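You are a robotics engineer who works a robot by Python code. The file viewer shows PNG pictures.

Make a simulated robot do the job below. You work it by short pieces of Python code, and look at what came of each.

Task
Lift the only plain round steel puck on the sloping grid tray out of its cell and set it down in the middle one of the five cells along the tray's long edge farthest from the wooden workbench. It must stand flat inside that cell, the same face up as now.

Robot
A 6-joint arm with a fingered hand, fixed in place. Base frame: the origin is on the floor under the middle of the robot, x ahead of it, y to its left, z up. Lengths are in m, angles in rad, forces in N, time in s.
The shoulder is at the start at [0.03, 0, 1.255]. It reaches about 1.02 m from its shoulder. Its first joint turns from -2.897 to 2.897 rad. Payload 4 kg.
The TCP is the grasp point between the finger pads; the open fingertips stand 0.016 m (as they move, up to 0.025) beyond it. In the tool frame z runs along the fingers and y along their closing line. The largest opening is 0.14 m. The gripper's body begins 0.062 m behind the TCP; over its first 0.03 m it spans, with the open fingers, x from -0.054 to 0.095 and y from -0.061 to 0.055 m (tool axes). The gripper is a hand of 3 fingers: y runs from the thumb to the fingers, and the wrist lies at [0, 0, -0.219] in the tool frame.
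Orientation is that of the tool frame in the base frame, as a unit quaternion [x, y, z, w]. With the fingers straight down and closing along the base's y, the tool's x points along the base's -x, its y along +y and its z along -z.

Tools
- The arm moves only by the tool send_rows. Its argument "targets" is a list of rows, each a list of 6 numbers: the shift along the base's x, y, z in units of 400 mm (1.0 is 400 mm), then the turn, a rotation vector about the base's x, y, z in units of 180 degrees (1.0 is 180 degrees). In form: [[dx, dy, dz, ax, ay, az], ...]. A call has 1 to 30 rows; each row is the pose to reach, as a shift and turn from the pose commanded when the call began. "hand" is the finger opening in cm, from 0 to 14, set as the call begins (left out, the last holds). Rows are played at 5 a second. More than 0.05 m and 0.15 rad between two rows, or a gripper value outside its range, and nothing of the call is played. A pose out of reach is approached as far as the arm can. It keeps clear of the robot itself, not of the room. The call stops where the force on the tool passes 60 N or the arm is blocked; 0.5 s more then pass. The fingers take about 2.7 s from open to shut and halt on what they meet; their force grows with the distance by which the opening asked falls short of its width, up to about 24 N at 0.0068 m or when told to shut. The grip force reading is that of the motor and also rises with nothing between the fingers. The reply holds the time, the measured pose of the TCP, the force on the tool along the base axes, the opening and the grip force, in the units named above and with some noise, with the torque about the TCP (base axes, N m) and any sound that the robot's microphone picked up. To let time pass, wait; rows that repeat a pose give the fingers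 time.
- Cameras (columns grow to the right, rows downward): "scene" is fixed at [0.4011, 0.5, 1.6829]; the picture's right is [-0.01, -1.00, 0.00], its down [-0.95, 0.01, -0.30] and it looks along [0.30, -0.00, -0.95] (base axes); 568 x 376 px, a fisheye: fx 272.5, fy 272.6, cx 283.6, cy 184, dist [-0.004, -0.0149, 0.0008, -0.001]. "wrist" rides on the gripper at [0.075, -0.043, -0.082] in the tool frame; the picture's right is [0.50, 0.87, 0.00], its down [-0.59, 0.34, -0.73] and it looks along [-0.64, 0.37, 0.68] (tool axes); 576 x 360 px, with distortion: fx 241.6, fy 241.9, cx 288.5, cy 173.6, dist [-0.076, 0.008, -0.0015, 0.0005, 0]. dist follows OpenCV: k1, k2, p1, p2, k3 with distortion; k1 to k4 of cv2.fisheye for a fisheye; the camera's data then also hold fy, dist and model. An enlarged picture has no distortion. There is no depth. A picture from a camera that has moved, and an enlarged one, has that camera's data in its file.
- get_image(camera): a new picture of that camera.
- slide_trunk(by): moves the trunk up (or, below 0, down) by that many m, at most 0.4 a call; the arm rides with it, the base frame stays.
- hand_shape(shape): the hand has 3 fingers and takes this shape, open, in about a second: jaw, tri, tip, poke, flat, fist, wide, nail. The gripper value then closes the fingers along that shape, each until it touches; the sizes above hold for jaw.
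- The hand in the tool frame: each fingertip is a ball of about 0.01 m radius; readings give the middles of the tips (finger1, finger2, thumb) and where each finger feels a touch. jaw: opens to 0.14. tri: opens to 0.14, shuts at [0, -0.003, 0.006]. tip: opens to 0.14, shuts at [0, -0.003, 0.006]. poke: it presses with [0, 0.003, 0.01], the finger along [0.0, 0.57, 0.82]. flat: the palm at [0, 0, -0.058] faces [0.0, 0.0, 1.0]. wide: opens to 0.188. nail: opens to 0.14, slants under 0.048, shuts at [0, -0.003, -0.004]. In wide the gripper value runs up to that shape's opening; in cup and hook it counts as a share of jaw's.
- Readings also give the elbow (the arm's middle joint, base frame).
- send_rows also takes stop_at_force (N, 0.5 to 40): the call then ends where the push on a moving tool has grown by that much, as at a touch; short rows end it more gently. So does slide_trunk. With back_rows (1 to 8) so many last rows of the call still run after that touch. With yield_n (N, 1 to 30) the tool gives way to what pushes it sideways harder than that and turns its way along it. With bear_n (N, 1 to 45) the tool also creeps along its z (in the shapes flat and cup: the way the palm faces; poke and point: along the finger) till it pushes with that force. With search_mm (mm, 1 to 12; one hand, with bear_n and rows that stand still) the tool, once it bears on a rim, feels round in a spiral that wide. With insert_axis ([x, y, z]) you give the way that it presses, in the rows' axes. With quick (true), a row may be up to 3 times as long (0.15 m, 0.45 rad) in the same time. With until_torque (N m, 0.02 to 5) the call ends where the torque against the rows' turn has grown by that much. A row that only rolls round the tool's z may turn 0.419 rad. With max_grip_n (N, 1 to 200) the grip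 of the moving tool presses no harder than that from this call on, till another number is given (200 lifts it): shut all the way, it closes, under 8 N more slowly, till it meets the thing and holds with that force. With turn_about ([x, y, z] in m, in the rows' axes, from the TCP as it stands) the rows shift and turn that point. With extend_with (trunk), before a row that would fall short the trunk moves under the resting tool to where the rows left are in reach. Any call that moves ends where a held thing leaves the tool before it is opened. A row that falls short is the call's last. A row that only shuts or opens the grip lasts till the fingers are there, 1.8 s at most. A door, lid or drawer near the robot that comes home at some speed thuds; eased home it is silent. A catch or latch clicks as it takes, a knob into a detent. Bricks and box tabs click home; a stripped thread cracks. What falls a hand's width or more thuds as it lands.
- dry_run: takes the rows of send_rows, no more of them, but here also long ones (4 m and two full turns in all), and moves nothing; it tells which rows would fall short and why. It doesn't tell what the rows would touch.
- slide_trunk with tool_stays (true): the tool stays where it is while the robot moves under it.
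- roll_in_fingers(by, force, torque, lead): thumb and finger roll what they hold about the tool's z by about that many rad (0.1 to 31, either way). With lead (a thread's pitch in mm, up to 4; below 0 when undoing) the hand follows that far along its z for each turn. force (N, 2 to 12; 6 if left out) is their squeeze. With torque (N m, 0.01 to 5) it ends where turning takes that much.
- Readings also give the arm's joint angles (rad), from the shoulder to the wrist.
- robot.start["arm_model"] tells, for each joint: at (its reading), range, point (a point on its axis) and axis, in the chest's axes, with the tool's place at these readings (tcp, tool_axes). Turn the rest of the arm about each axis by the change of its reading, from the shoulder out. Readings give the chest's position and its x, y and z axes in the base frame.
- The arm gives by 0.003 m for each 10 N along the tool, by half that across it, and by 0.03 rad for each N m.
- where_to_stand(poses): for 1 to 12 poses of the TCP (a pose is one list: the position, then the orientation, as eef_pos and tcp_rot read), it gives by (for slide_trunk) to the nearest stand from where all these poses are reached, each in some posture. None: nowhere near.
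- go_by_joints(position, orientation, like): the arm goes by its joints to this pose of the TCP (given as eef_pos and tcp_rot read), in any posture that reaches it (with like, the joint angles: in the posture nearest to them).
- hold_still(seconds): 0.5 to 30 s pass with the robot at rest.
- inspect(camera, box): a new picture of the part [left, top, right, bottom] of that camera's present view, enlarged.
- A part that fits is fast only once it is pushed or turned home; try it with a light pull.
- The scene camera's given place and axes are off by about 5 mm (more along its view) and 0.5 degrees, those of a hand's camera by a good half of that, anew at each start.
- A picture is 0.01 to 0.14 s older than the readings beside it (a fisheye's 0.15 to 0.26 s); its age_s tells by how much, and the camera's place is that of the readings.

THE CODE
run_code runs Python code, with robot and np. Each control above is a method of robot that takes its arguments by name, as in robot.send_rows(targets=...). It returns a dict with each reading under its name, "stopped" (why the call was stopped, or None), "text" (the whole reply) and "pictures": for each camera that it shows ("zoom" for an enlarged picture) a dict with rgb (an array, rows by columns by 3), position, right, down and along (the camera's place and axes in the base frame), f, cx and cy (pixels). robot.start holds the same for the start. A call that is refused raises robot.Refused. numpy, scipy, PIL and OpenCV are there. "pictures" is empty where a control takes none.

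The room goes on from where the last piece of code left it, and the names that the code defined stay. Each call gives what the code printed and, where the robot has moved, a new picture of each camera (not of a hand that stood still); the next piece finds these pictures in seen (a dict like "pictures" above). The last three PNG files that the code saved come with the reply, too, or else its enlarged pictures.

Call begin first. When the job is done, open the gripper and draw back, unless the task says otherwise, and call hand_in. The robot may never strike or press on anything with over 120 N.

Request:
begin()

```text
The code runs in /workdir/runs/start0.
time: 0.0
eef_pos: [0.0952, 0.4622, 1.2644]
tcp_rot: [0.0, 1.0, 0.001, 0.0]
force: [0.0, 0.7, 0.3]
moment: [0.0, -0.01, -0.01]
opening: 0.1402
gripper_force: 0.0
shape: jaw
fingertips: [[0.0683, 0.0401, 0.006], [-0.0686, 0.0398, 0.0067], [0.0004, -0.0804, 0.0066]]
joint angles: [-1.431, 0.157, 0.0, 1.972, 0.0, 1.571, -0.14]
elbow: [0.0389, 0.0555, 1.6163]
trunk travel left (down, up): [-0.254, 0.336]
chest position: [0.0008, 0.0006, 1.2555]
chest axes: [[1.0, 0.0, -0.0001], [0.0, 1.0, -0.0002], [0.0001, 0.0002, 1.0]]
at 0 s; pictures: scene, wrist
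```

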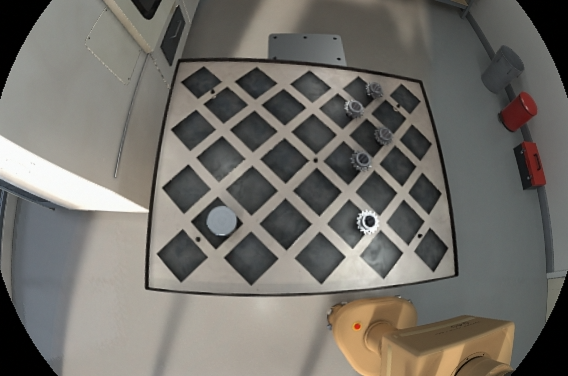

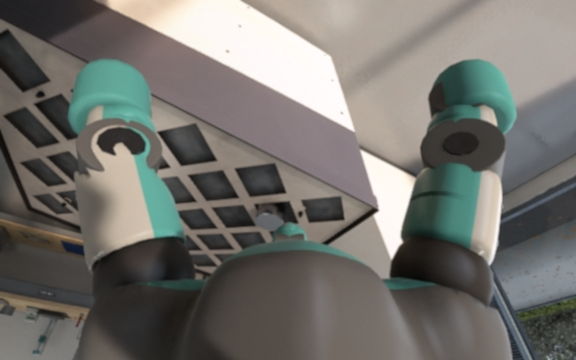

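```python
from PIL import Image
import cv2
print(robot.start.keys())
print(robot.start['arm_model'])
for k,p in robot.start['pictures'].items():
    print(k,{a:b for a,b in p.items() if a!='rgb'})
    Image.fromarray(p['rgb']).resize((p['rgb'].shape[1]*3,p['rgb'].shape[0]*3),Image.LANCZOS).save(k+'3.png')
```

```text
dict_keys(['stopped', 'text', 'time', 'eef_pos', 'tcp_rot', 'force', 'moment', 'opening', 'gripper_force', 'shape', 'fingertips', 'joint angles', 'elbow', 'trunk travel left (down, up)', 'chest position', 'chest axes', 'pictures', 'arm_model'])
{'at': [-1.43134, 0.15743, 0.0, 1.97152, 0.0, 1.5708, -0.13928], 'range': [[-2.86234, 2.86234], [-0.90757, 1.46608], [0.0, 0.0], [0.48869, 2.9147], [-2.86234, 2.86234], [-2.00713, 2.00713], [-3.00197, 3.00197]], 'point': [[0.0299, -0.0002, -0.1654], [0.0299, -0.0003, 0.0002], [0.0323, 0.0167, 0.1081], [0.0378, 0.0562, 0.3598], [0.0808, 0.3626, 0.2288], [0.0947, 0.4616, 0.2288], [0.0947, 0.4616, 0.1638]], 'axis': [[0.0001, 0.0002, -1.0], [0.0, 0.0, 0.0], [0.0, 0.0, 0.0], [0.0, 0.0, 0.0], [0.1389, 0.9903, 0.0002], [-0.9903, 0.1389, -0.0001], [0.0001, 0.0003, -1.0]], 'slides': [False, False, False, False, False, False, False], 'tcp': [0.0948, 0.4617, 0.0097], 'tool_axes': [[-1.0, 0.0001, -0.0001], [0.0001, 1.0, 0.0003], [0.0001, 0.0003, -1.0]]}
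scene {'position': array([0.4011, 0.5   , 1.6829]), 'right': array([-0.0085, -1.    ,  0.    ]), 'down': array([-0.9534,  0.0081, -0.3015]), 'along': array([ 0.3015, -0.0026, -0.9535]), 'f': 272.5, 'cx': 283.6, 'cy': 184.0, 'fy': 272.6, 'dist': array([-0.004 , -0.0149,  0.0008, -0.001 ]), 'model': 'fisheye', 'age_s': 0.236}
wrist {'position': array([0.0218, 0.4192, 1.345 ]), 'right': array([-4.993e-01,  8.665e-01, -7.000e-04]), 'down': array([0.5868, 0.3387, 0.7355]), 'along': array([ 0.6375,  0.3668, -0.6775]), 'f': 241.6, 'cx': 288.5, 'cy': 173.6, 'fy': 241.9, 'dist': array([-0.076 ,  0.008 , -0.0015,  0.0005,  0.    ]), 'model': 'radial', 'age_s': 0.132}
at 0 s; pictures: scene3.png, wrist3.png
```

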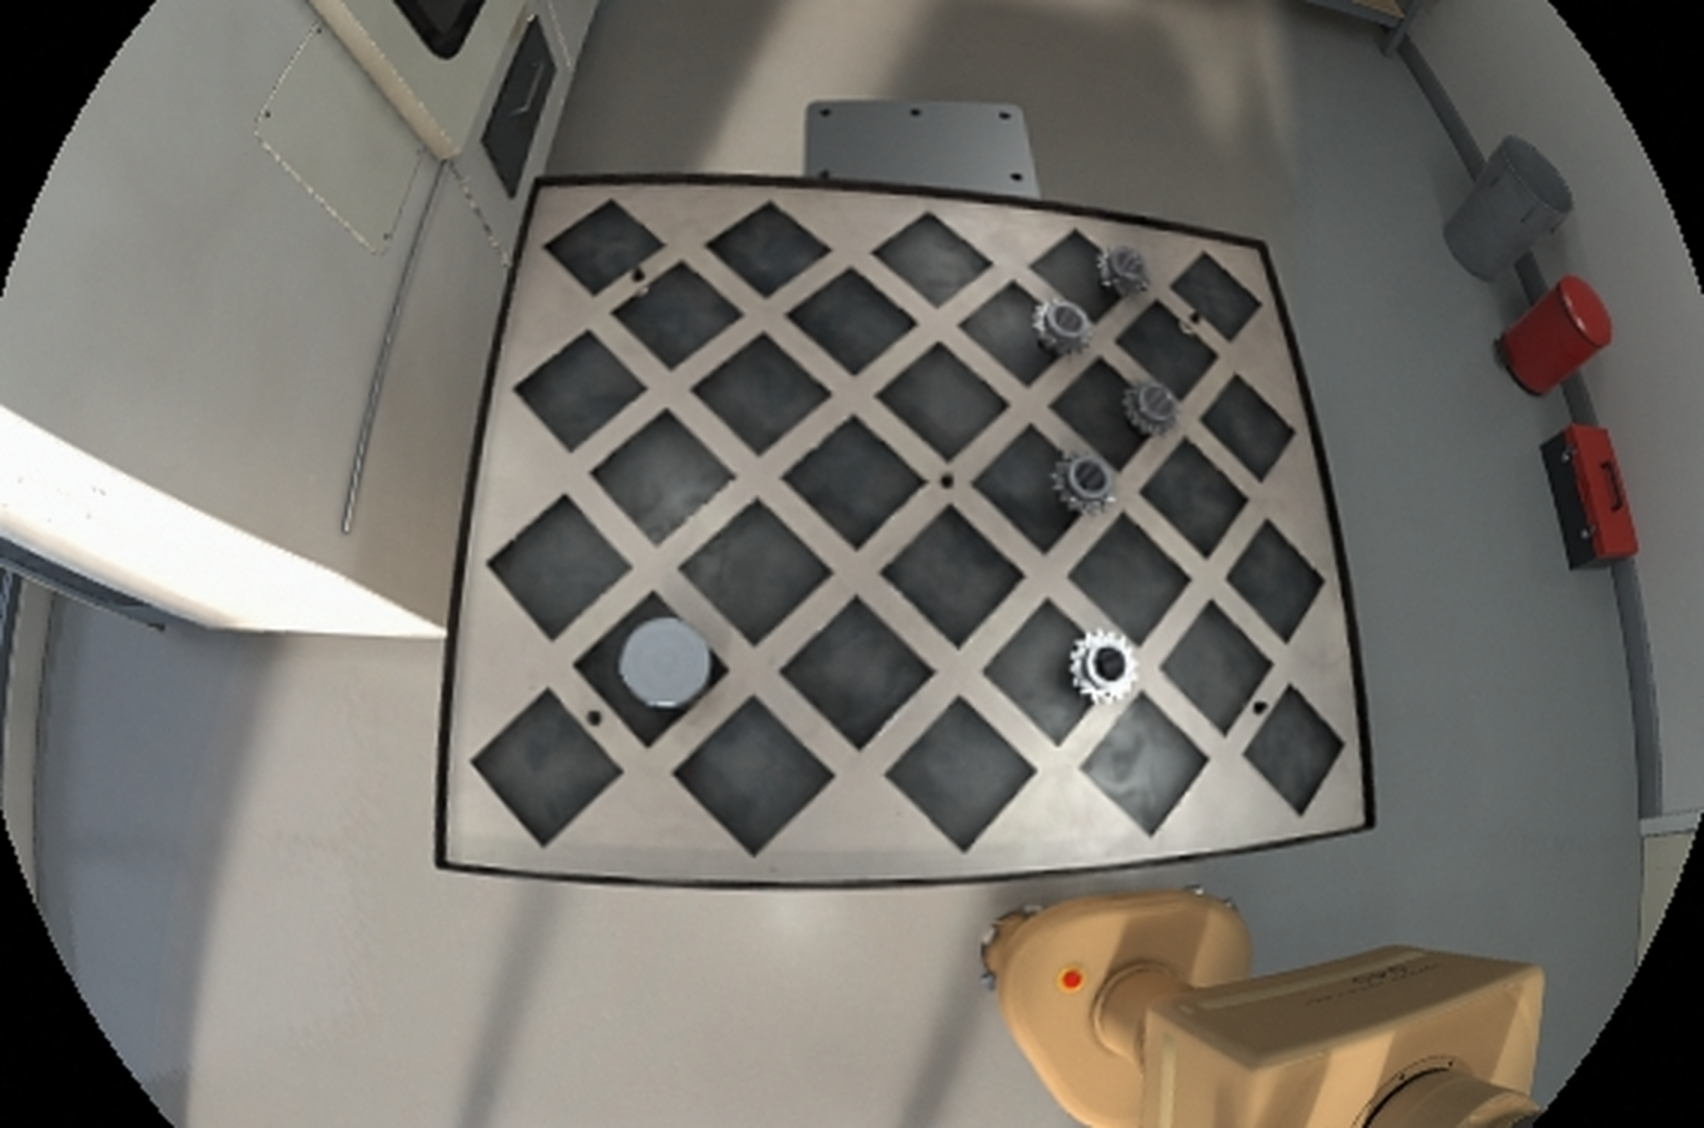

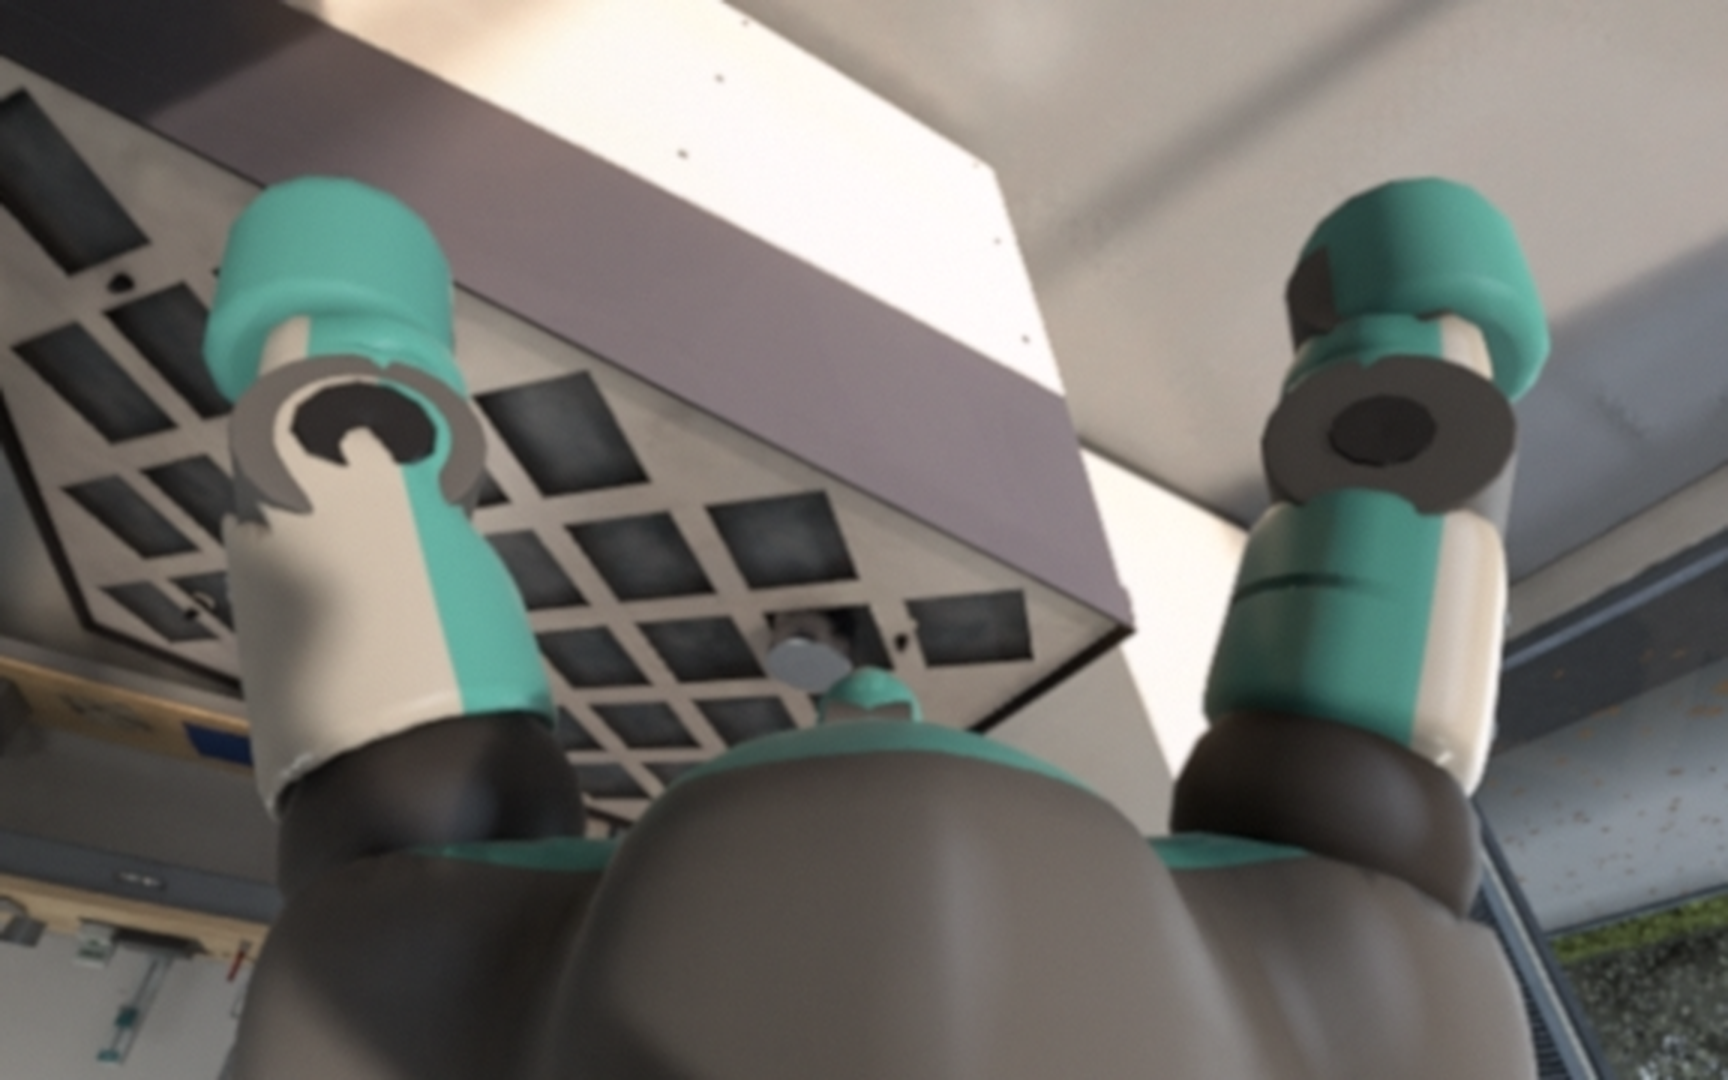

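```python
Z={}
def zoom(cam,box,name):
    r=robot.inspect(camera=cam,box=box)
    p=r['pictures']['zoom']; Z[name]=p
    Image.fromarray(p['rgb']).save(name+'.png')
    print(name,p['rgb'].shape,{a:b for a,b in p.items() if a!='rgb'})
    return p
zoom('scene',[380,0,520,90],'a')
zoom('scene',[150,180,290,290],'b')
zoom('wrist',[0,190,200,360],'c')
```

```text
a (568, 568, 3) {'position': array([0.4011, 0.5   , 1.6829]), 'right': array([-0.0085, -1.    ,  0.    ]), 'down': array([-0.9534,  0.0081, -0.3015]), 'along': array([ 0.3015, -0.0026, -0.9535]), 'f': 321.3, 'cx': -121.2, 'cy': 688.8, 'age_s': 0.236}
b (568, 568, 3) {'position': array([0.4011, 0.5   , 1.6829]), 'right': array([-0.0085, -1.    ,  0.    ]), 'down': array([-0.9534,  0.0081, -0.3015]), 'along': array([ 0.3015, -0.0026, -0.9535]), 'f': 956.0, 'cx': 544.1, 'cy': 75.8, 'age_s': 0.236}
c (358, 576, 3) {'position': array([0.0218, 0.4192, 1.345 ]), 'right': array([-4.993e-01,  8.665e-01, -7.000e-04]), 'down': array([0.5868, 0.3387, 0.7355]), 'along': array([ 0.6375,  0.3668, -0.6775]), 'f': 422.1, 'cx': 627.2, 'cy': -29.2, 'age_s': 0.132}
at 0 s; pictures: a.png, b.png, c.png
```

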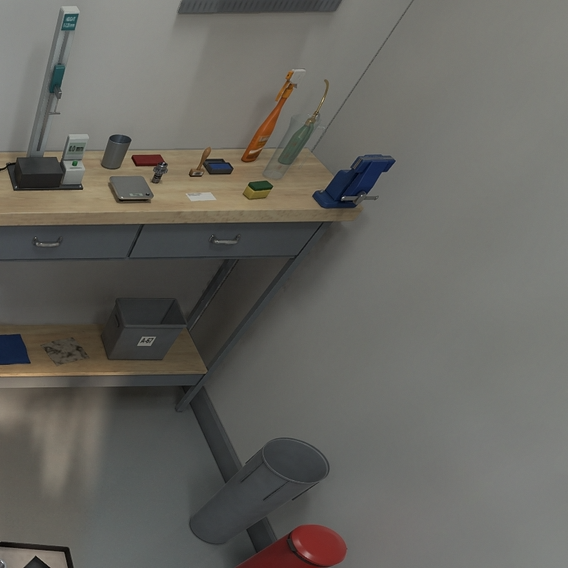

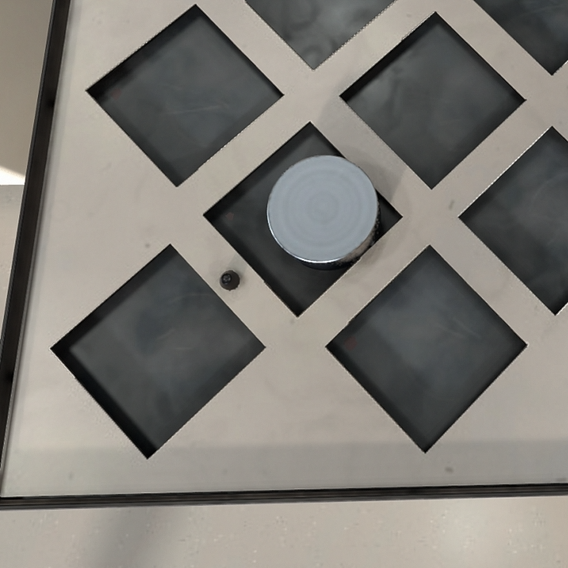

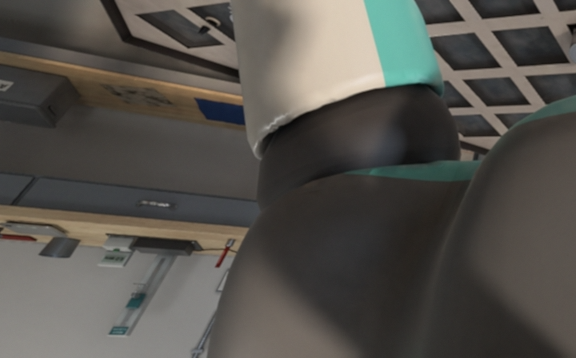

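```python
zoom('scene',[250,190,370,300],'d')
zoom('wrist',[220,150,380,250],'e')
zoom('scene',[185,188,255,258],'f')
```

```text
d (568, 568, 3) {'position': array([0.4011, 0.5   , 1.6829]), 'right': array([-0.0085, -1.    ,  0.    ]), 'down': array([-0.9534,  0.0081, -0.3015]), 'along': array([ 0.3015, -0.0026, -0.9535]), 'f': 1174.8, 'cx': 155.0, 'cy': -6.2, 'age_s': 0.236}
e (358, 576, 3) {'position': array([0.0218, 0.4192, 1.345 ]), 'right': array([-4.993e-01,  8.665e-01, -7.000e-04]), 'down': array([0.5868, 0.3387, 0.7355]), 'along': array([ 0.6375,  0.3668, -0.6775]), 'f': 852.1, 'cx': 246.2, 'cy': 83.6, 'age_s': 0.132}
f (568, 568, 3) {'position': array([0.4011, 0.5   , 1.6829]), 'right': array([-0.0085, -1.    ,  0.    ]), 'down': array([-0.9534,  0.0081, -0.3015]), 'along': array([ 0.3015, -0.0026, -0.9535]), 'f': 1999.0, 'cx': 778.2, 'cy': -22.6, 'age_s': 0.236}
at 0 s; pictures: d.png, e.png, f.png
```

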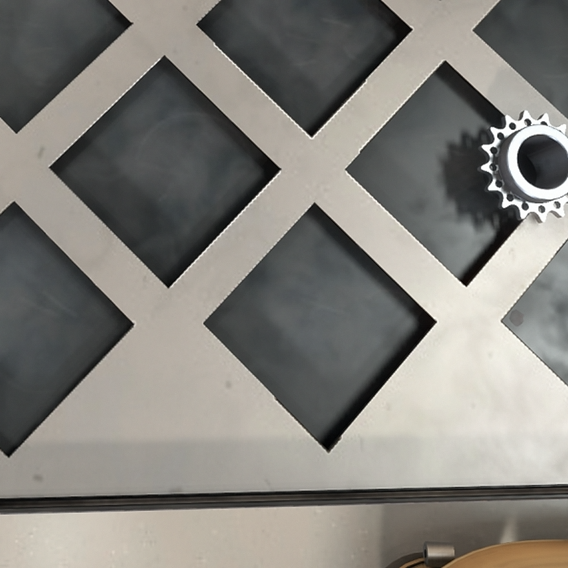

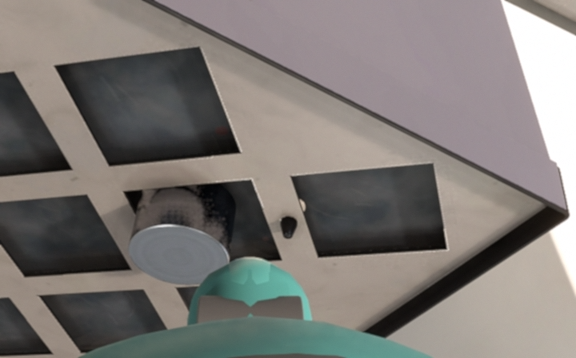

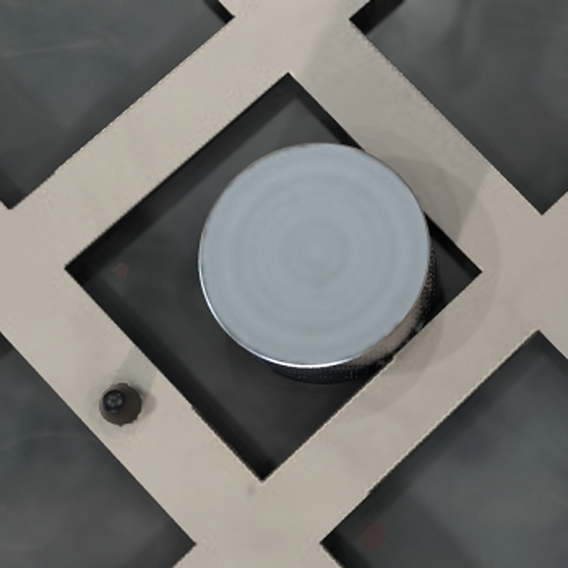

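```python
def ray(p,u,v):
    if 'dist' in p:
        K=np.array([[p['f'],0,p['cx']],[0,p['fy'],p['cy']],[0,0,1.]])
        pt=np.array([[[u,v]]],float)
        if p['model']=='fisheye': x,y=cv2.fisheye.undistortPoints(pt,K,np.array(p['dist'],float))[0,0]
        else: x,y=cv2.undistortPoints(pt,K,np.array(p['dist'],float))[0,0]
    else:
        x=(u-p['cx'])/p['f']; y=(v-p['cy'])/p['f']
    d=x*p['right']+y*p['down']+p['along']
    return np.array(p['position']),d/np.linalg.norm(d)
def proj(p,X):
    X=np.atleast_2d(X)-p['position']
    c=np.stack([X@p['right'],X@p['down'],X@p['along']],1)
    if 'dist' in p:
        K=np.array([[p['f'],0,p['cx']],[0,p['fy'],p['cy']],[0,0,1.]])
        if p['model']=='fisheye': return cv2.fisheye.projectPoints(c[:,None],np.zeros(3),np.zeros(3),K,np.array(p['dist'],float))[0][:,0]
        return cv2.projectPoints(c,np.zeros(3),np.zeros(3),K,np.array(p['dist'],float))[0][:,0]
    return c[:,:2]/c[:,2:]*p['f']+[p['cx'],p['cy']]
def tri(*rs):
    A=np.zeros((3,3));b=np.zeros(3)
    for o,d in rs:
        M=np.eye(3)-np.outer(d,d);A+=M;b+=M@o
    X=np.linalg.solve(A,b)
    return X,[np.linalg.norm(np.cross(X-o,d)) for o,d in rs]
prs=[((171,243),(318,256)),((51,348),(447,249)),((148,459),(433,163)),((266,347),(291,176)),
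((430,244),(108,165)),((326,346),(241,152)),((425,453),(199,47)),((527,345),(55,66)),((403,216),(123,191)),((298,317),(252,180)),((322,209),(179,254))]
P=[]
for a,b in prs:
    X,e=tri(ray(Z['b'],*a),ray(Z['e'],*b));P.append(X);print(X.round(4),np.round(e,4))
P=np.array(P)
c=P[:10].mean(0);n=np.linalg.svd(P[:10]-c)[2][2];n*=np.sign(n[2]);print(c,n,(P-c)@n)
```

```text
[0.4974 0.7627 0.9928] [0.0043 0.0043]
[0.426  0.8318 1.0037] [0.0051 0.0051]
[0.3541 0.7606 0.9971] [0.0046 0.0046]
[0.4248 0.6912 0.9877] [0.0034 0.0034]
[0.4969 0.5808 0.9722] [0.0028 0.0028]
[0.4251 0.6507 0.9819] [0.0032 0.0032]
[0.3535 0.5798 0.977 ] [0.0027 0.0027]
[0.4243 0.5108 0.9668] [0.0013 0.0013]
[0.5173 0.6014 0.975 ] [0.0024 0.0024]
[0.4449 0.671  0.9857] [0.0031 0.0031]
[0.5168 0.6515 1.0142] [0.0037 0.0037]
[0.43643116 0.66407672 0.98397899] [ 0.02898009 -0.11312006  0.9931586 ] [-6.56973809e-04  3.27398815e-04 -3.11971684e-04  2.97257253e-04
 -5.15306251e-04 -9.01367182e-04  1.46955366e-04 -9.42803796e-05
  5.36520344e-04  1.17176753e-03  3.38156026e-02]
at 0 s; pictures: none, as the robot has not moved
```

```python
from scipy.spatial.transform import Rotation as Rot
S={'last':robot.start}
def pose(r=None):
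    r=r or S['last']
    return np.array(r['eef_pos'],float),Rot.from_quat(r['tcp_rot'])
def show(r):
    print({k:r[k] for k in ['stopped','time','eef_pos','tcp_rot','force','moment','opening','gripper_force'] if k in r})
def rows_to(p,R,step=0.03,ang=0.1):
    p0,R0=pose()
    d=np.array(p)-p0; rv=(R*R0.inv()).as_rotvec()
    n=int(max(1,np.ceil(np.linalg.norm(d)/step),np.ceil(np.linalg.norm(rv)/ang)))
    return [list(d*(i/n)/0.4)+list(rv*(i/n)/np.pi) for i in range(1,n+1)]
def go(p,R,step=0.03,ang=0.1,**kw):
    rows=rows_to(p,R,step,ang)
    r=robot.send_rows(targets=rows,**kw); S['last']=r; show(r); return r
Rdown=Rot.from_quat([0,1,0,0])
for tgt in ([0.35,0.55,1.22],[0.517,0.65,1.02],[0.425,0.40,1.0]):
    print(robot.dry_run(targets=rows_to(tgt,Rdown))['text'])
r=go([0.36,0.55,1.22],Rdown)
print(r['text'])
```

```text
would fall short: row 1, 2, 3, 4, 5, 6, 7, 8, 9, 10 (row 1: the arm would meet the robot's body; short by 0.015 m and 0.0 rad; another posture of the arm reaches the last pose; with extend_with the robot looks for a place from which the rows are in reach)
fingertips at the last pose, as now bent (base frame): [[0.281, 0.59, 1.214], [0.419, 0.59, 1.214], [0.35, 0.47, 1.214]]
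would fall short: row 1, 2, 3, 4, 5, 6, 7, 8, 9, 10, 11, 12, 13, 14, 15, 16, 17, 18 (row 1: the arm would meet the robot's body; short by 0.006 m and 0.0 rad; no clear posture reaches the last pose from here; it does with the tool turned by [0.524, 0.0, 0.0] rad about the base axes; with extend_with the robot looks for a place from which the rows are in reach)
fingertips at the last pose, as now bent (base frame): [[0.448, 0.69, 1.014], [0.586, 0.69, 1.014], [0.517, 0.57, 1.014]]
every row is in reach
fingertips at the last pose, as now bent (base frame): [[0.356, 0.44, 0.994], [0.494, 0.44, 0.994], [0.425, 0.32, 0.994]]
{'stopped': None, 'time': 0.7, 'eef_pos': [0.106, 0.466, 1.2619], 'tcp_rot': [0.0, 1.0, 0.001, 0.0], 'force': [-0.1, -1.1, -0.3], 'moment': [0.0, -0.03, 0.0], 'opening': 0.1402, 'gripper_force': 0.0}
time: 0.7
eef_pos: [0.106, 0.466, 1.2619]
tcp_rot: [0.0, 1.0, 0.001, 0.0]
force: [-0.1, -1.1, -0.3]
moment: [0.0, -0.03, 0.0]
opening: 0.1402
gripper_force: 0.0
shape: jaw
fingertips: [[0.0683, 0.0401, 0.006], [-0.0686, 0.0398, 0.0067], [0.0004, -0.0804, 0.0066]]
joint angles: [-1.407, 0.175, 0.0, 1.974, 0.0, 1.571, -0.164]
elbow: [0.0404, 0.0629, 1.6139]
out of reach, approached as far as the arm can: row 1 (row 1: the arm would meet the robot's body; short by 0.016 m and 0.0 rad)
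joints allow a turn about the tool's z of: [3.142, -2.793]
trunk travel left (down, up): [-0.254, 0.336]
chest position: [0.0005, 0.0005, 1.2555]
chest axes: [[1.0, 0.0, 0.0002], [0.0, 1.0, -0.0002], [-0.0002, 0.0002, 1.0]]
at 1 s; pictures: scene, wrist
```

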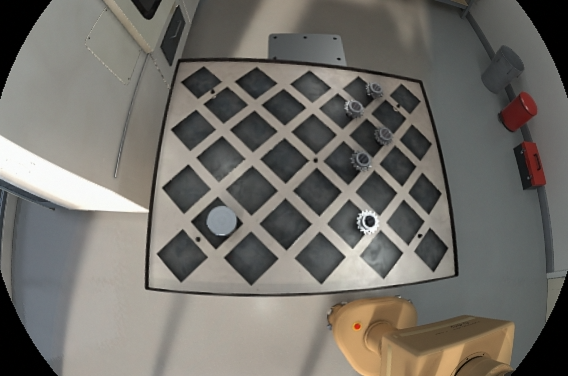

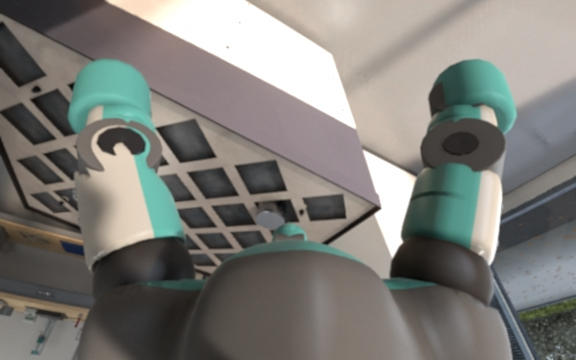

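```python
def dry(p,R,**k):
    t=robot.dry_run(targets=rows_to(p,R,**k))['text'];return t.split('\n')[0]
def Rtool(yaw,n=(0,0,1)):
    n=np.array(n,float);n/=np.linalg.norm(n)
    ax=np.cross([0,0,1],n);s=np.linalg.norm(ax)
    T=Rot.from_rotvec(ax/s*np.arcsin(s)) if s>1e-9 else Rot.identity()
    return T*Rot.from_euler('z',yaw,degrees=True)*Rdown
for tgt in ([0.3,0.40,1.22],[0.3,0.45,1.15],[0.4,0.4,1.15],[0.4,0.5,1.15],[0.517,0.65,1.1]):
    print(tgt,dry(tgt,Rdown))
for yaw in (0,60,-60,120,-120,180):
    R=Rtool(yaw,n)
    r=robot.where_to_stand(poses=[list(p)+list(R.as_quat()) for p in ([0.517,0.65,1.0],[0.517,0.65,1.12],[0.425,0.40,0.97],[0.425,0.40,1.1])])
    print(yaw,r['text'])
```

```text
[0.3, 0.4, 1.22] every row is in reach
[0.3, 0.45, 1.15] every row is in reach
[0.4, 0.4, 1.15] every row is in reach
[0.4, 0.5, 1.15] would fall short: row 1, 2, 3, 4, 5, 6, 7, 8, 9, 10, 11 (row 1: the arm would meet the robot's body; short by 0.029 m and 0.0 rad; another posture of the arm reaches the last pose; with extend_with the robot looks for a place from which the rows are in reach)
[0.517, 0.65, 1.1] would fall short: row 1, 2, 3, 4, 5, 6, 7, 8, 9, 10, 11, 12, 13, 14, 15, 16 (row 1: the arm would meet the robot's body; short by 0.03 m and 0.0 rad; no clear posture reaches the last pose from here; it does with the tool turned by [0.524, 0.0, 0.0] rad about the base axes; with extend_with the robot looks for a place from which the rows are in reach)
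0 by: None
60 by: None
-60 by: None
120 by: None
-120 by: None
180 by: None
at 1 s; pictures: scene, wrist
```

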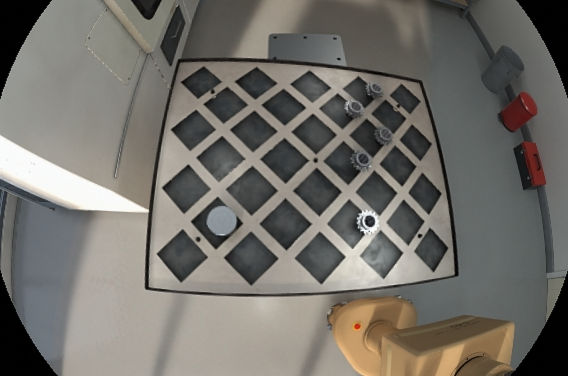

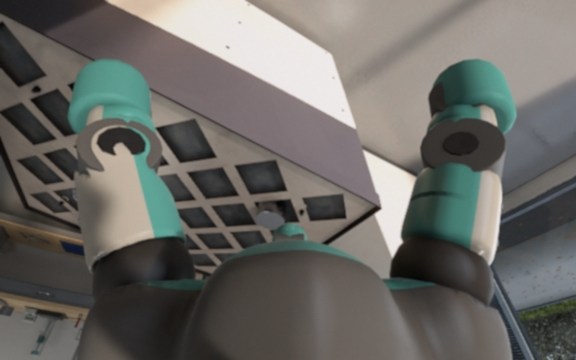

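```python
import time
p0,R0=pose()
t=time.time()
for d in ([0.1,0,0],[-0.1,0,0],[0,0.1,0],[0,-0.1,0],[0,0,0.1],[0,0,-0.1],[0.1,0.02,0],[0.02,0.1,-0.1]):
    print(d,dry(p0+d,R0))
print(time.time()-t)
for p in ([0.425,0.40,0.97],[0.425,0.40,1.1],[0.45,0.55,1.1],[0.517,0.65,1.0],[0.517,0.65,1.1]):
    for tilt in (0,7,15,25):
        nn=Rot.from_rotvec(np.radians(tilt)*np.array([0.8,-0.6,0])).apply([0,0,1])
        R=Rtool(0,nn)
        print(p,tilt,nn.round(2),robot.where_to_stand(poses=[list(p)+list(R.as_quat())])['text'])
```

```text
[0.1, 0, 0] would fall short: row 1, 2, 3, 4 (row 1: the arm would meet the robot's body; short by 0.025 m and 0.0 rad; another posture of the arm reaches the last pose; with extend_with the robot looks for a place from which the rows are in reach)
[-0.1, 0, 0] would fall short: row 2, 3, 4 (row 2: the arm would meet the robot's body; short by 0.017 m and 0.0 rad; no clear posture reaches the last pose from here; it does with the tool turned by [0.0, 0.524, 0.0] rad about the base axes; with extend_with the robot looks for a place from which the rows are in reach)
[0, 0.1, 0] would fall short: row 1, 2, 3, 4 (row 1: the arm would meet the robot's body; short by 0.025 m and 0.0 rad; the last pose is in reach with the trunk moved by 0.25 m; with extend_with the robot looks for a place from which the rows are in reach)
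[0, -0.1, 0] every row is in reach
[0, 0, 0.1] would fall short: row 1, 2, 3, 4 (row 1: the arm would meet the robot's body; short by 0.025 m and 0.0 rad; the last pose is in reach with the trunk moved by 0.1 m; with extend_with the robot looks for a place from which the rows are in reach)
[0, 0, -0.1] every row is in reach
[0.1, 0.02, 0] would fall short: row 1, 2, 3, 4 (row 1: the arm would meet the robot's body; short by 0.025 m and 0.0 rad; another posture of the arm reaches the last pose; with extend_with the robot looks for a place from which the rows are in reach)
[0.02, 0.1, -0.1] would fall short: row 1, 2, 3, 4, 5 (row 1: the arm would meet the robot's body; short by 0.028 m and 0.0 rad; another posture of the arm reaches the last pose; with extend_with the robot looks for a place from which the rows are in reach)
0.9224414825439453
[0.425, 0.4, 0.97] 0 [0. 0. 1.] by: 0.0
[0.425, 0.4, 0.97] 7 [-0.07 -0.1   0.99] by: 0.0
[0.425, 0.4, 0.97] 15 [-0.16 -0.21  0.97] by: 0.0
[0.425, 0.4, 0.97] 25 [-0.25 -0.34  0.91] by: 0.0
[0.425, 0.4, 1.1] 0 [0. 0. 1.] by: 0.0
[0.425, 0.4, 1.1] 7 [-0.07 -0.1   0.99] by: 0.0
[0.425, 0.4, 1.1] 15 [-0.16 -0.21  0.97] by: 0.0
[0.425, 0.4, 1.1] 25 [-0.25 -0.34  0.91] by: 0.0
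[0.45, 0.55, 1.1] 0 [0. 0. 1.] by: 0.0
[0.45, 0.55, 1.1] 7 [-0.07 -0.1   0.99] by: 0.0
[0.45, 0.55, 1.1] 15 [-0.16 -0.21  0.97] by: 0.0
[0.45, 0.55, 1.1] 25 [-0.25 -0.34  0.91] by: 0.0
[0.517, 0.65, 1.0] 0 [0. 0. 1.] by: None
[0.517, 0.65, 1.0] 7 [-0.07 -0.1   0.99] by: None
[0.517, 0.65, 1.0] 15 [-0.16 -0.21  0.97] by: 0.0
[0.517, 0.65, 1.0] 25 [-0.25 -0.34  0.91] by: 0.0
[0.517, 0.65, 1.1] 0 [0. 0. 1.] by: None
[0.517, 0.65, 1.1] 7 [-0.07 -0.1   0.99] by: None
[0.517, 0.65, 1.1] 15 [-0.16 -0.21  0.97] by: 0.0
[0.517, 0.65, 1.1] 25 [-0.25 -0.34  0.91] by: 0.0
at 1 s; pictures: scene, wrist
```

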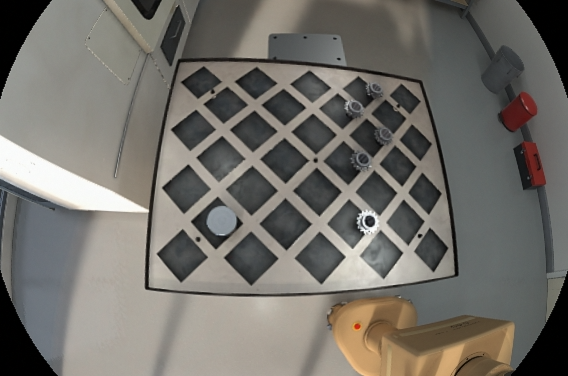

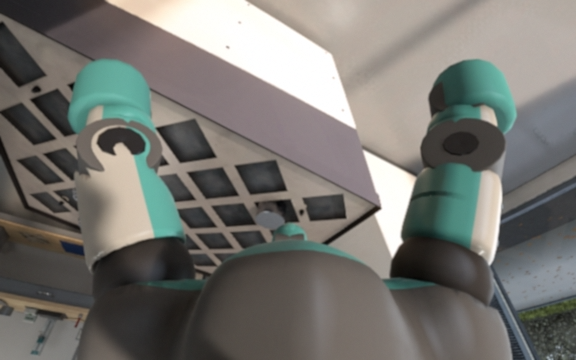

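```python
def sgo(p,R,**kw):
    k={a:kw[a] for a in ('step','ang') if a in kw}
    t=dry(p,R,**k)
    if not t.startswith('every'):
        print('NOT MOVED',t);return None
    return go(p,R,**kw)
r=sgo([0.3,0.38,1.18],Rdown)
print(r['text'])
```

```text
{'stopped': None, 'time': 2.8, 'eef_pos': [0.3024, 0.3788, 1.1763], 'tcp_rot': [0.0, 1.0, 0.001, -0.001], 'force': [0.6, 0.0, -0.4], 'moment': [0.01, 0.01, 0.04], 'opening': 0.1402, 'gripper_force': 0.0}
time: 2.8
eef_pos: [0.3024, 0.3788, 1.1763]
tcp_rot: [0.0, 1.0, 0.001, -0.001]
force: [0.6, 0.0, -0.4]
moment: [0.01, 0.01, 0.04]
opening: 0.1402
gripper_force: 0.0
shape: jaw
fingertips: [[0.0683, 0.0401, 0.006], [-0.0686, 0.0398, 0.0067], [0.0004, -0.0804, 0.0066]]
joint angles: [-0.948, 0.286, 0.0, 2.239, 0.002, 1.571, -0.623]
elbow: [0.0899, 0.0797, 1.6048]
joints allow a turn about the tool's z of: [3.491, -2.269]
trunk travel left (down, up): [-0.254, 0.336]
chest position: [0.0008, 0.0005, 1.2555]
chest axes: [[1.0, 0.0, 0.0], [0.0, 1.0, -0.0002], [0.0, 0.0002, 1.0]]
at 3 s; pictures: scene, wrist
```

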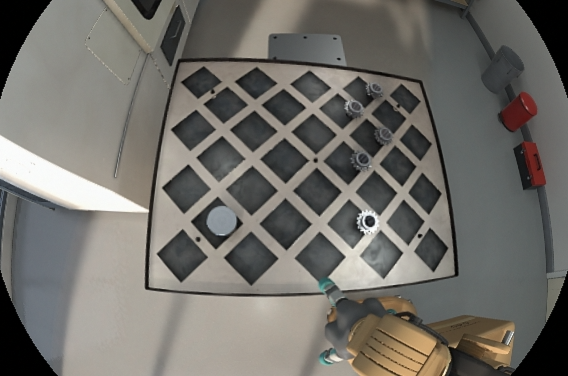

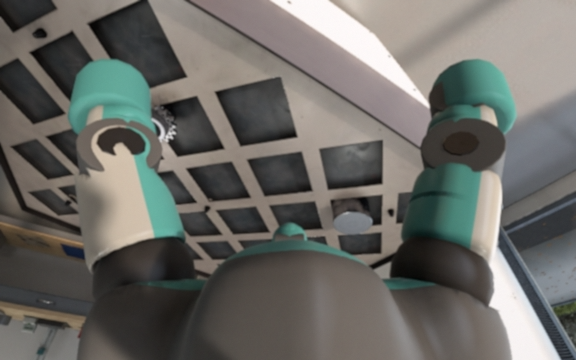

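```python
V={}
def view(name,box=(150,20,430,230)):
    p=robot.get_image(camera='wrist')['pictures']['wrist']
    z=robot.inspect(camera='wrist',box=list(box))['pictures']['zoom']
    V[name]=dict(full=p,zoom=z,pose=pose(),r=S['last'])
    Image.fromarray(z['rgb']).resize((z['rgb'].shape[1]*2,z['rgb'].shape[0]*2),Image.BICUBIC).save(name+'.png')
    print(name,z['rgb'].shape,z['f'],z['cx'],z['cy'],z['position'],z['along'])
view('v1',(140,50,430,250))
r=sgo([0.40,0.40,1.14],Rdown); view('v2',(140,20,450,240))
r=sgo([0.43,0.52,1.14],Rdown)
if r: view('v3',(140,20,450,240))
```

```text
v1 (358, 576, 3) 414.1 294.9 221.9 [0.2282 0.3344 1.2583] [ 0.6335  0.3677 -0.6807]
{'stopped': None, 'time': 4.0, 'eef_pos': [0.4001, 0.4007, 1.1427], 'tcp_rot': [0.0, 1.0, 0.001, -0.001], 'force': [0.6, -0.2, -0.8], 'moment': [-0.02, 0.01, -0.01], 'opening': 0.1402, 'gripper_force': 0.1}
v2 (358, 576, 3) 372.0 276.9 251.6 [0.325  0.3572 1.2233] [ 0.6352  0.3664 -0.6799]
{'stopped': None, 'time': 5.5, 'eef_pos': [0.4316, 0.5224, 1.1403], 'tcp_rot': [0.001, 1.0, -0.003, 0.004], 'force': [-0.5, -0.1, -1.0], 'moment': [0.01, -0.01, -0.01], 'opening': 0.1402, 'gripper_force': 0.1}
v3 (358, 576, 3) 372.0 276.9 251.6 [0.356  0.4798 1.222 ] [ 0.6406  0.3628 -0.6769]
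at 6 s; pictures: scene, wrist, v1.png, v2.png, v3.png
```

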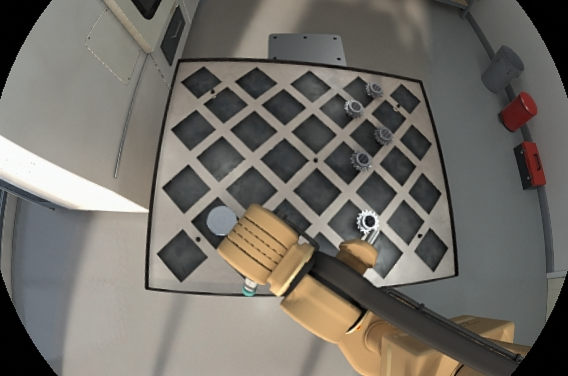

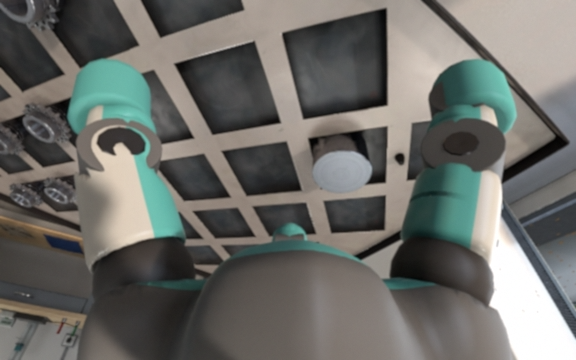

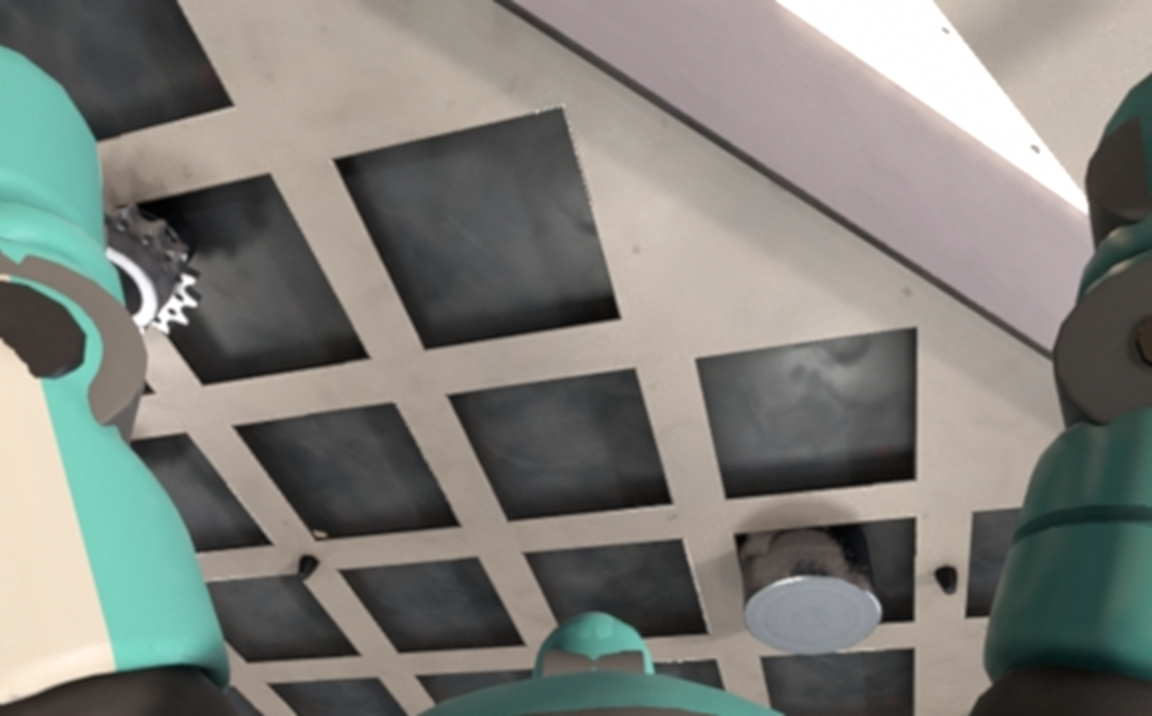

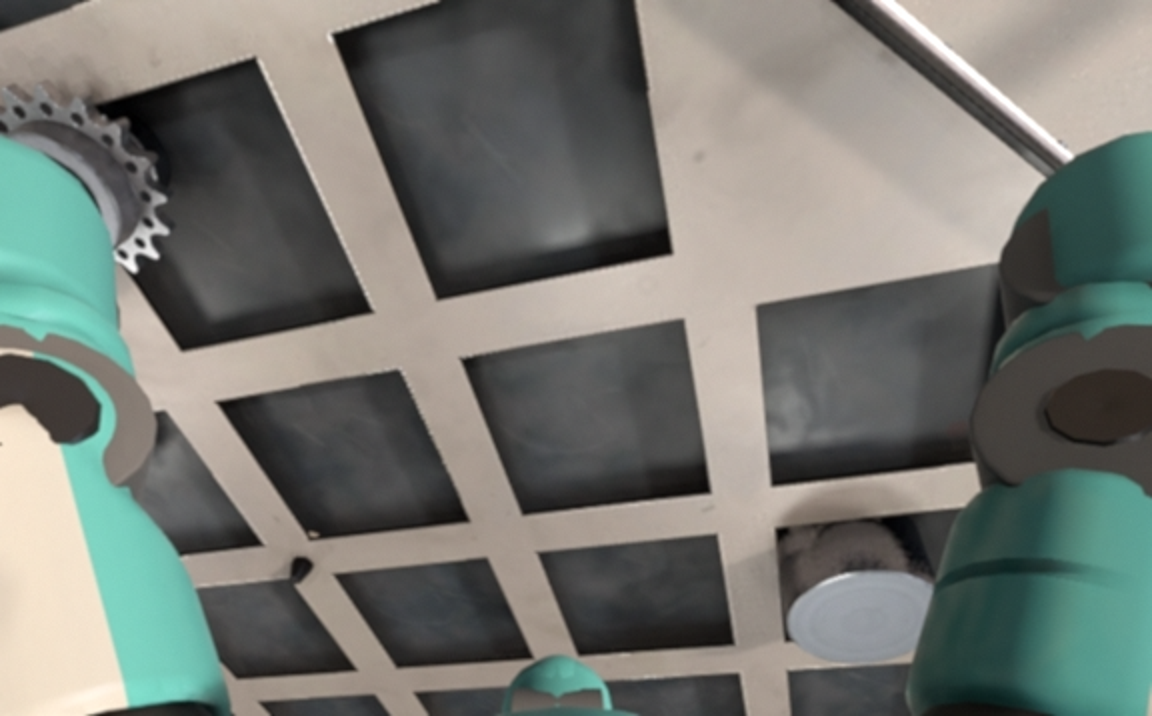

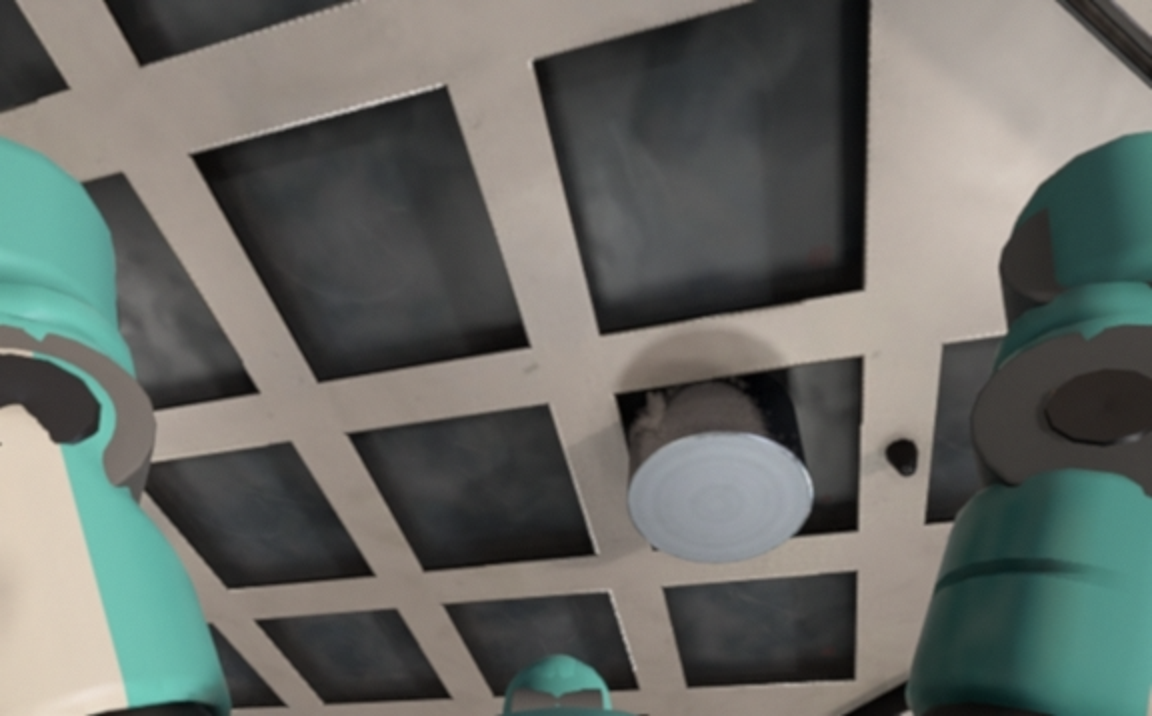

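```python
from scipy.optimize import least_squares
OB={}
def two(d): return {k:((u+.5)/2-.5,(v+.5)/2-.5) for k,(u,v) in d.items()}
OB['v1']=(V['v1']['zoom'],'w',two({(0,0,'R'):(333,159),(0,0,'B'):(565,107),(0,0,'L'):(621,318),(0,0,'T'):(425,349),(0,2,'R'):(696,359),(0,2,'B'):(917,327),(0,2,'L'):(915,479),(0,2,'T'):(727,498),(1,1,'R'):(447,395),(1,1,'B'):(636,368),(1,1,'L'):(672,504),(1,1,'T'):(508,520),(1,-1,'B'):(271,174),(1,-1,'L'):(369,358),(1,-1,'T'):(203,384),(2,0,'R'):(233,426),(2,0,'B'):(396,403),(2,0,'L'):(461,526),(1,3,'R'):(735,535),(1,3,'B'):(915,518),(1,3,'L'):(914,620),(2,2,'R'):(523,553),(2,2,'B'):(683,539),(2,2,'L'):(708,633),(3,1,'R'):(341,571),(3,1,'B'):(479,557),(3,1,'L'):(524,644),(3,1,'T'):(399,651),(0,-2,'L'):(233,105)}))
OB['v2']=(V['v2']['zoom'],'w',two({(0,0,'R'):(333,35),(0,0,'L'):(673,254),(0,0,'T'):(438,299),(1,-1,'B'):(257,57),(1,-1,'L'):(372,312),(1,-1,'T'):(183,350),(1,1,'R'):(461,358),(1,1,'B'):(684,319),(1,1,'L'):(711,492),(1,1,'T'):(523,514),(0,2,'R'):(756,305),(0,2,'T'):(773,486),(2,0,'R'):(218,403),(2,0,'B'):(400,370),(2,0,'L'):(469,521),(2,2,'R'):(537,552),(2,2,'B'):(717,534),(2,2,'L'):(734,644),(3,1,'R'):(336,574),(3,1,'B'):(487,558),(3,1,'L'):(532,657),(3,1,'T'):(398,666),(1,3,'R'):(777,528)}))
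OB['v3']=(V['v3']['zoom'],'w',two({(0,2,'R'):(533,62),(0,2,'L'):(864,289),(0,2,'T'):(600,334),(1,1,'R'):(191,155),(1,1,'B'):(446,85),(1,1,'L'):(529,346),(1,1,'T'):(318,381),(0,0,'T'):(141,66),(1,3,'R'):(615,394),(1,3,'B'):(863,356),(1,3,'L'):(858,530),(2,2,'R'):(348,434),(2,2,'B'):(549,404),(2,2,'L'):(595,554),(2,2,'T'):(424,571),(2,4,'R'):(664,588),(2,4,'B'):(857,571),(2,4,'L'):(855,679),(2,4,'T'):(688,687),(3,3,'R'):(444,604),(3,3,'B'):(609,591),(3,3,'L'):(638,689),(3,1,'B'):(292,442),(3,1,'L'):(374,575),(3,1,'T'):(227,588),(0,4,'R'):(942,344),(0,4,'T'):(925,523)}))
OB['e']=(Z['e'],'w',{(0,4,'T'):(318,256),(0,4,'L'):(447,249),(0,4,'B'):(433,163),(0,4,'R'):(291,176),(0,2,'T'):(108,165),(0,2,'L'):(241,152),(0,2,'B'):(199,47),(0,2,'R'):(55,66),(1,3,'R'):(123,191),(1,3,'B'):(252,180)})
OB['b']=(Z['b'],'s',{(0,4,'T'):(171,243),(0,4,'L'):(51,348),(0,4,'B'):(148,459),(0,4,'R'):(266,347),(0,2,'T'):(430,244),(0,2,'L'):(326,346),(0,2,'B'):(425,453),(0,2,'R'):(527,345),(1,3,'R'):(403,216),(1,3,'B'):(298,317),(1,3,'L'):(203,215),(1,3,'T'):(310,121),(2,4,'L'):(86,91),(2,4,'T'):(196,3),(2,4,'R'):(284,95),(2,4,'B'):(177,187),(2,2,'L'):(340,97),(2,2,'T'):(436,11),(2,2,'R'):(526,100),(2,2,'B'):(432,189)})
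OB['d']=(Z['d'],'s',{(0,0,'T'):(315,202),(0,0,'L'):(204,323),(0,0,'B'):(329,452),(0,0,'R'):(437,321),(1,1,'T'):(165,55),(1,1,'L'):(50,167),(1,1,'B'):(169,289),(1,1,'R'):(281,170),(1,-1,'T'):(444,60),(1,-1,'L'):(346,171),(1,-1,'B'):(466,287),(0,2,'R'):(134,324),(0,2,'B'):(8,457),(0,2,'T'):(15,201)})
OB['f']=(Z['f'],'s',{(1,3,'T'):(288,72),(1,3,'L'):(65,267),(1,3,'B'):(262,482),(1,3,'R'):(483,271)})
def corr(p,c):
    # c: shift(3) and rotvec(3) in camera axes
    M=np.stack([p['right'],p['down'],p['along']],1)
    M2=M@Rot.from_rotvec(c[3:]).as_matrix()
    q=dict(p);q['position']=p['position']+M@c[:3];q['right'],q['down'],q['along']=M2.T
    return q
CO={'T':(1,0),'B':(-1,0),'L':(0,1),'R':(0,-1),'C':(0,0)}
def gp(x,k,w=0):
    i,j,c=k;a,b=CO[c]
    return x[:3]+Rot.from_rotvec(x[3:6]).apply([i*x[6]+a*x[8],j*x[7]+b*x[8],w])
def cams(x):
    out={};m=21
    for nme,(p,t,o) in OB.items():
        q=corr(p,x[9:15] if t=='w' else x[15:21])
        if t=='w': q=corr(q,x[m:m+6]);m+=6
        out[nme]=q
    return out
def res(x):
    C=cams(x);r=[]
    for nme,(p,t,o) in OB.items():
        X=np.array([gp(x,k) for k in o]);r+=list((proj(C[nme],X)-np.array(list(o.values()))).ravel()/0.7)
    r+=list(x[9:12]/0.003)+list(x[12:15]/0.005)+list(x[15:18]/0.005)+list(x[18:21]/0.009)
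    r+=list((x[21:].reshape(-1,6)/([0.0005]*3+[0.002]*3)).ravel())
    return np.array(r)
def fit():
    nw=sum(t=='w' for _,t,_ in OB.values())
    x0=np.r_[0.425,0.4,0.955,0.113,0.03,0,0.09,0.09,0.071,np.zeros(12+6*nw)]
    s=least_squares(res,x0,x_scale=0.01);x=s.x
    sd=np.sqrt(np.diag(np.linalg.inv(s.jac.T@s.jac)))
    print('rms',np.sqrt(np.mean(s.fun**2)));print('tray',x[:9].round(4),sd[:9].round(4));print('wrist',x[9:15].round(4),sd[9:15].round(4));print('scene',x[15:21].round(4));print(x[21:].reshape(-1,6).round(4))
    return x
X=fit();C=cams(X)
RT=Rot.from_rotvec(X[3:6]);nT=RT.apply([0,0,1]);print('normal',nT,np.degrees(np.arccos(nT[2])))
print(gp(X,(0,0,'C')),gp(X,(1,3,'C')))
pc,e=tri(ray(C['f'],314.5,254.5),ray(C['v3'],360,248),ray(C['v1'],406,306.5),ray(C['e'],179,254));print(pc,e,RT.inv().apply(pc-gp(X,(1,3,'C'))))
```

```text
rms 0.8943407986067738
tray [ 0.4263  0.401   0.9513  0.1197  0.0045 -0.0011  0.091   0.0909  0.0703] [0.0029 0.0029 0.0029 0.0035 0.0031 0.0027 0.0003 0.0003 0.0002]
wrist [ 0.0005  0.0018 -0.0035 -0.      0.0044  0.0017] [0.0026 0.0026 0.0026 0.0029 0.0028 0.0035]
scene [-0.0009 -0.0005  0.0112 -0.0018  0.0026  0.0037]
[[ 0.0004  0.0001  0.0002 -0.0012  0.0021  0.0013]
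 [-0.0002  0.0002 -0.0003 -0.0004 -0.001  -0.0003]
 [-0.0002 -0.      0.0002  0.0004 -0.0006 -0.0007]
 [-0.     -0.0003 -0.0002  0.0013  0.0002 -0.0001]]
normal [ 0.00438241 -0.11938423  0.99283846] 6.861206645432878
[0.42628749 0.40096955 0.95132128] [0.51765284 0.67174012 0.9834769 ]
[0.51708816 0.65156019 1.0139276 ] [np.float64(0.0006298809859013592), np.float64(0.0011006388448261619), np.float64(0.00030030020990063207), np.float64(0.0009317531088536643)] [-0.00068575 -0.01640117  0.03263932]
at 6 s; pictures: none, as the robot has not moved
```

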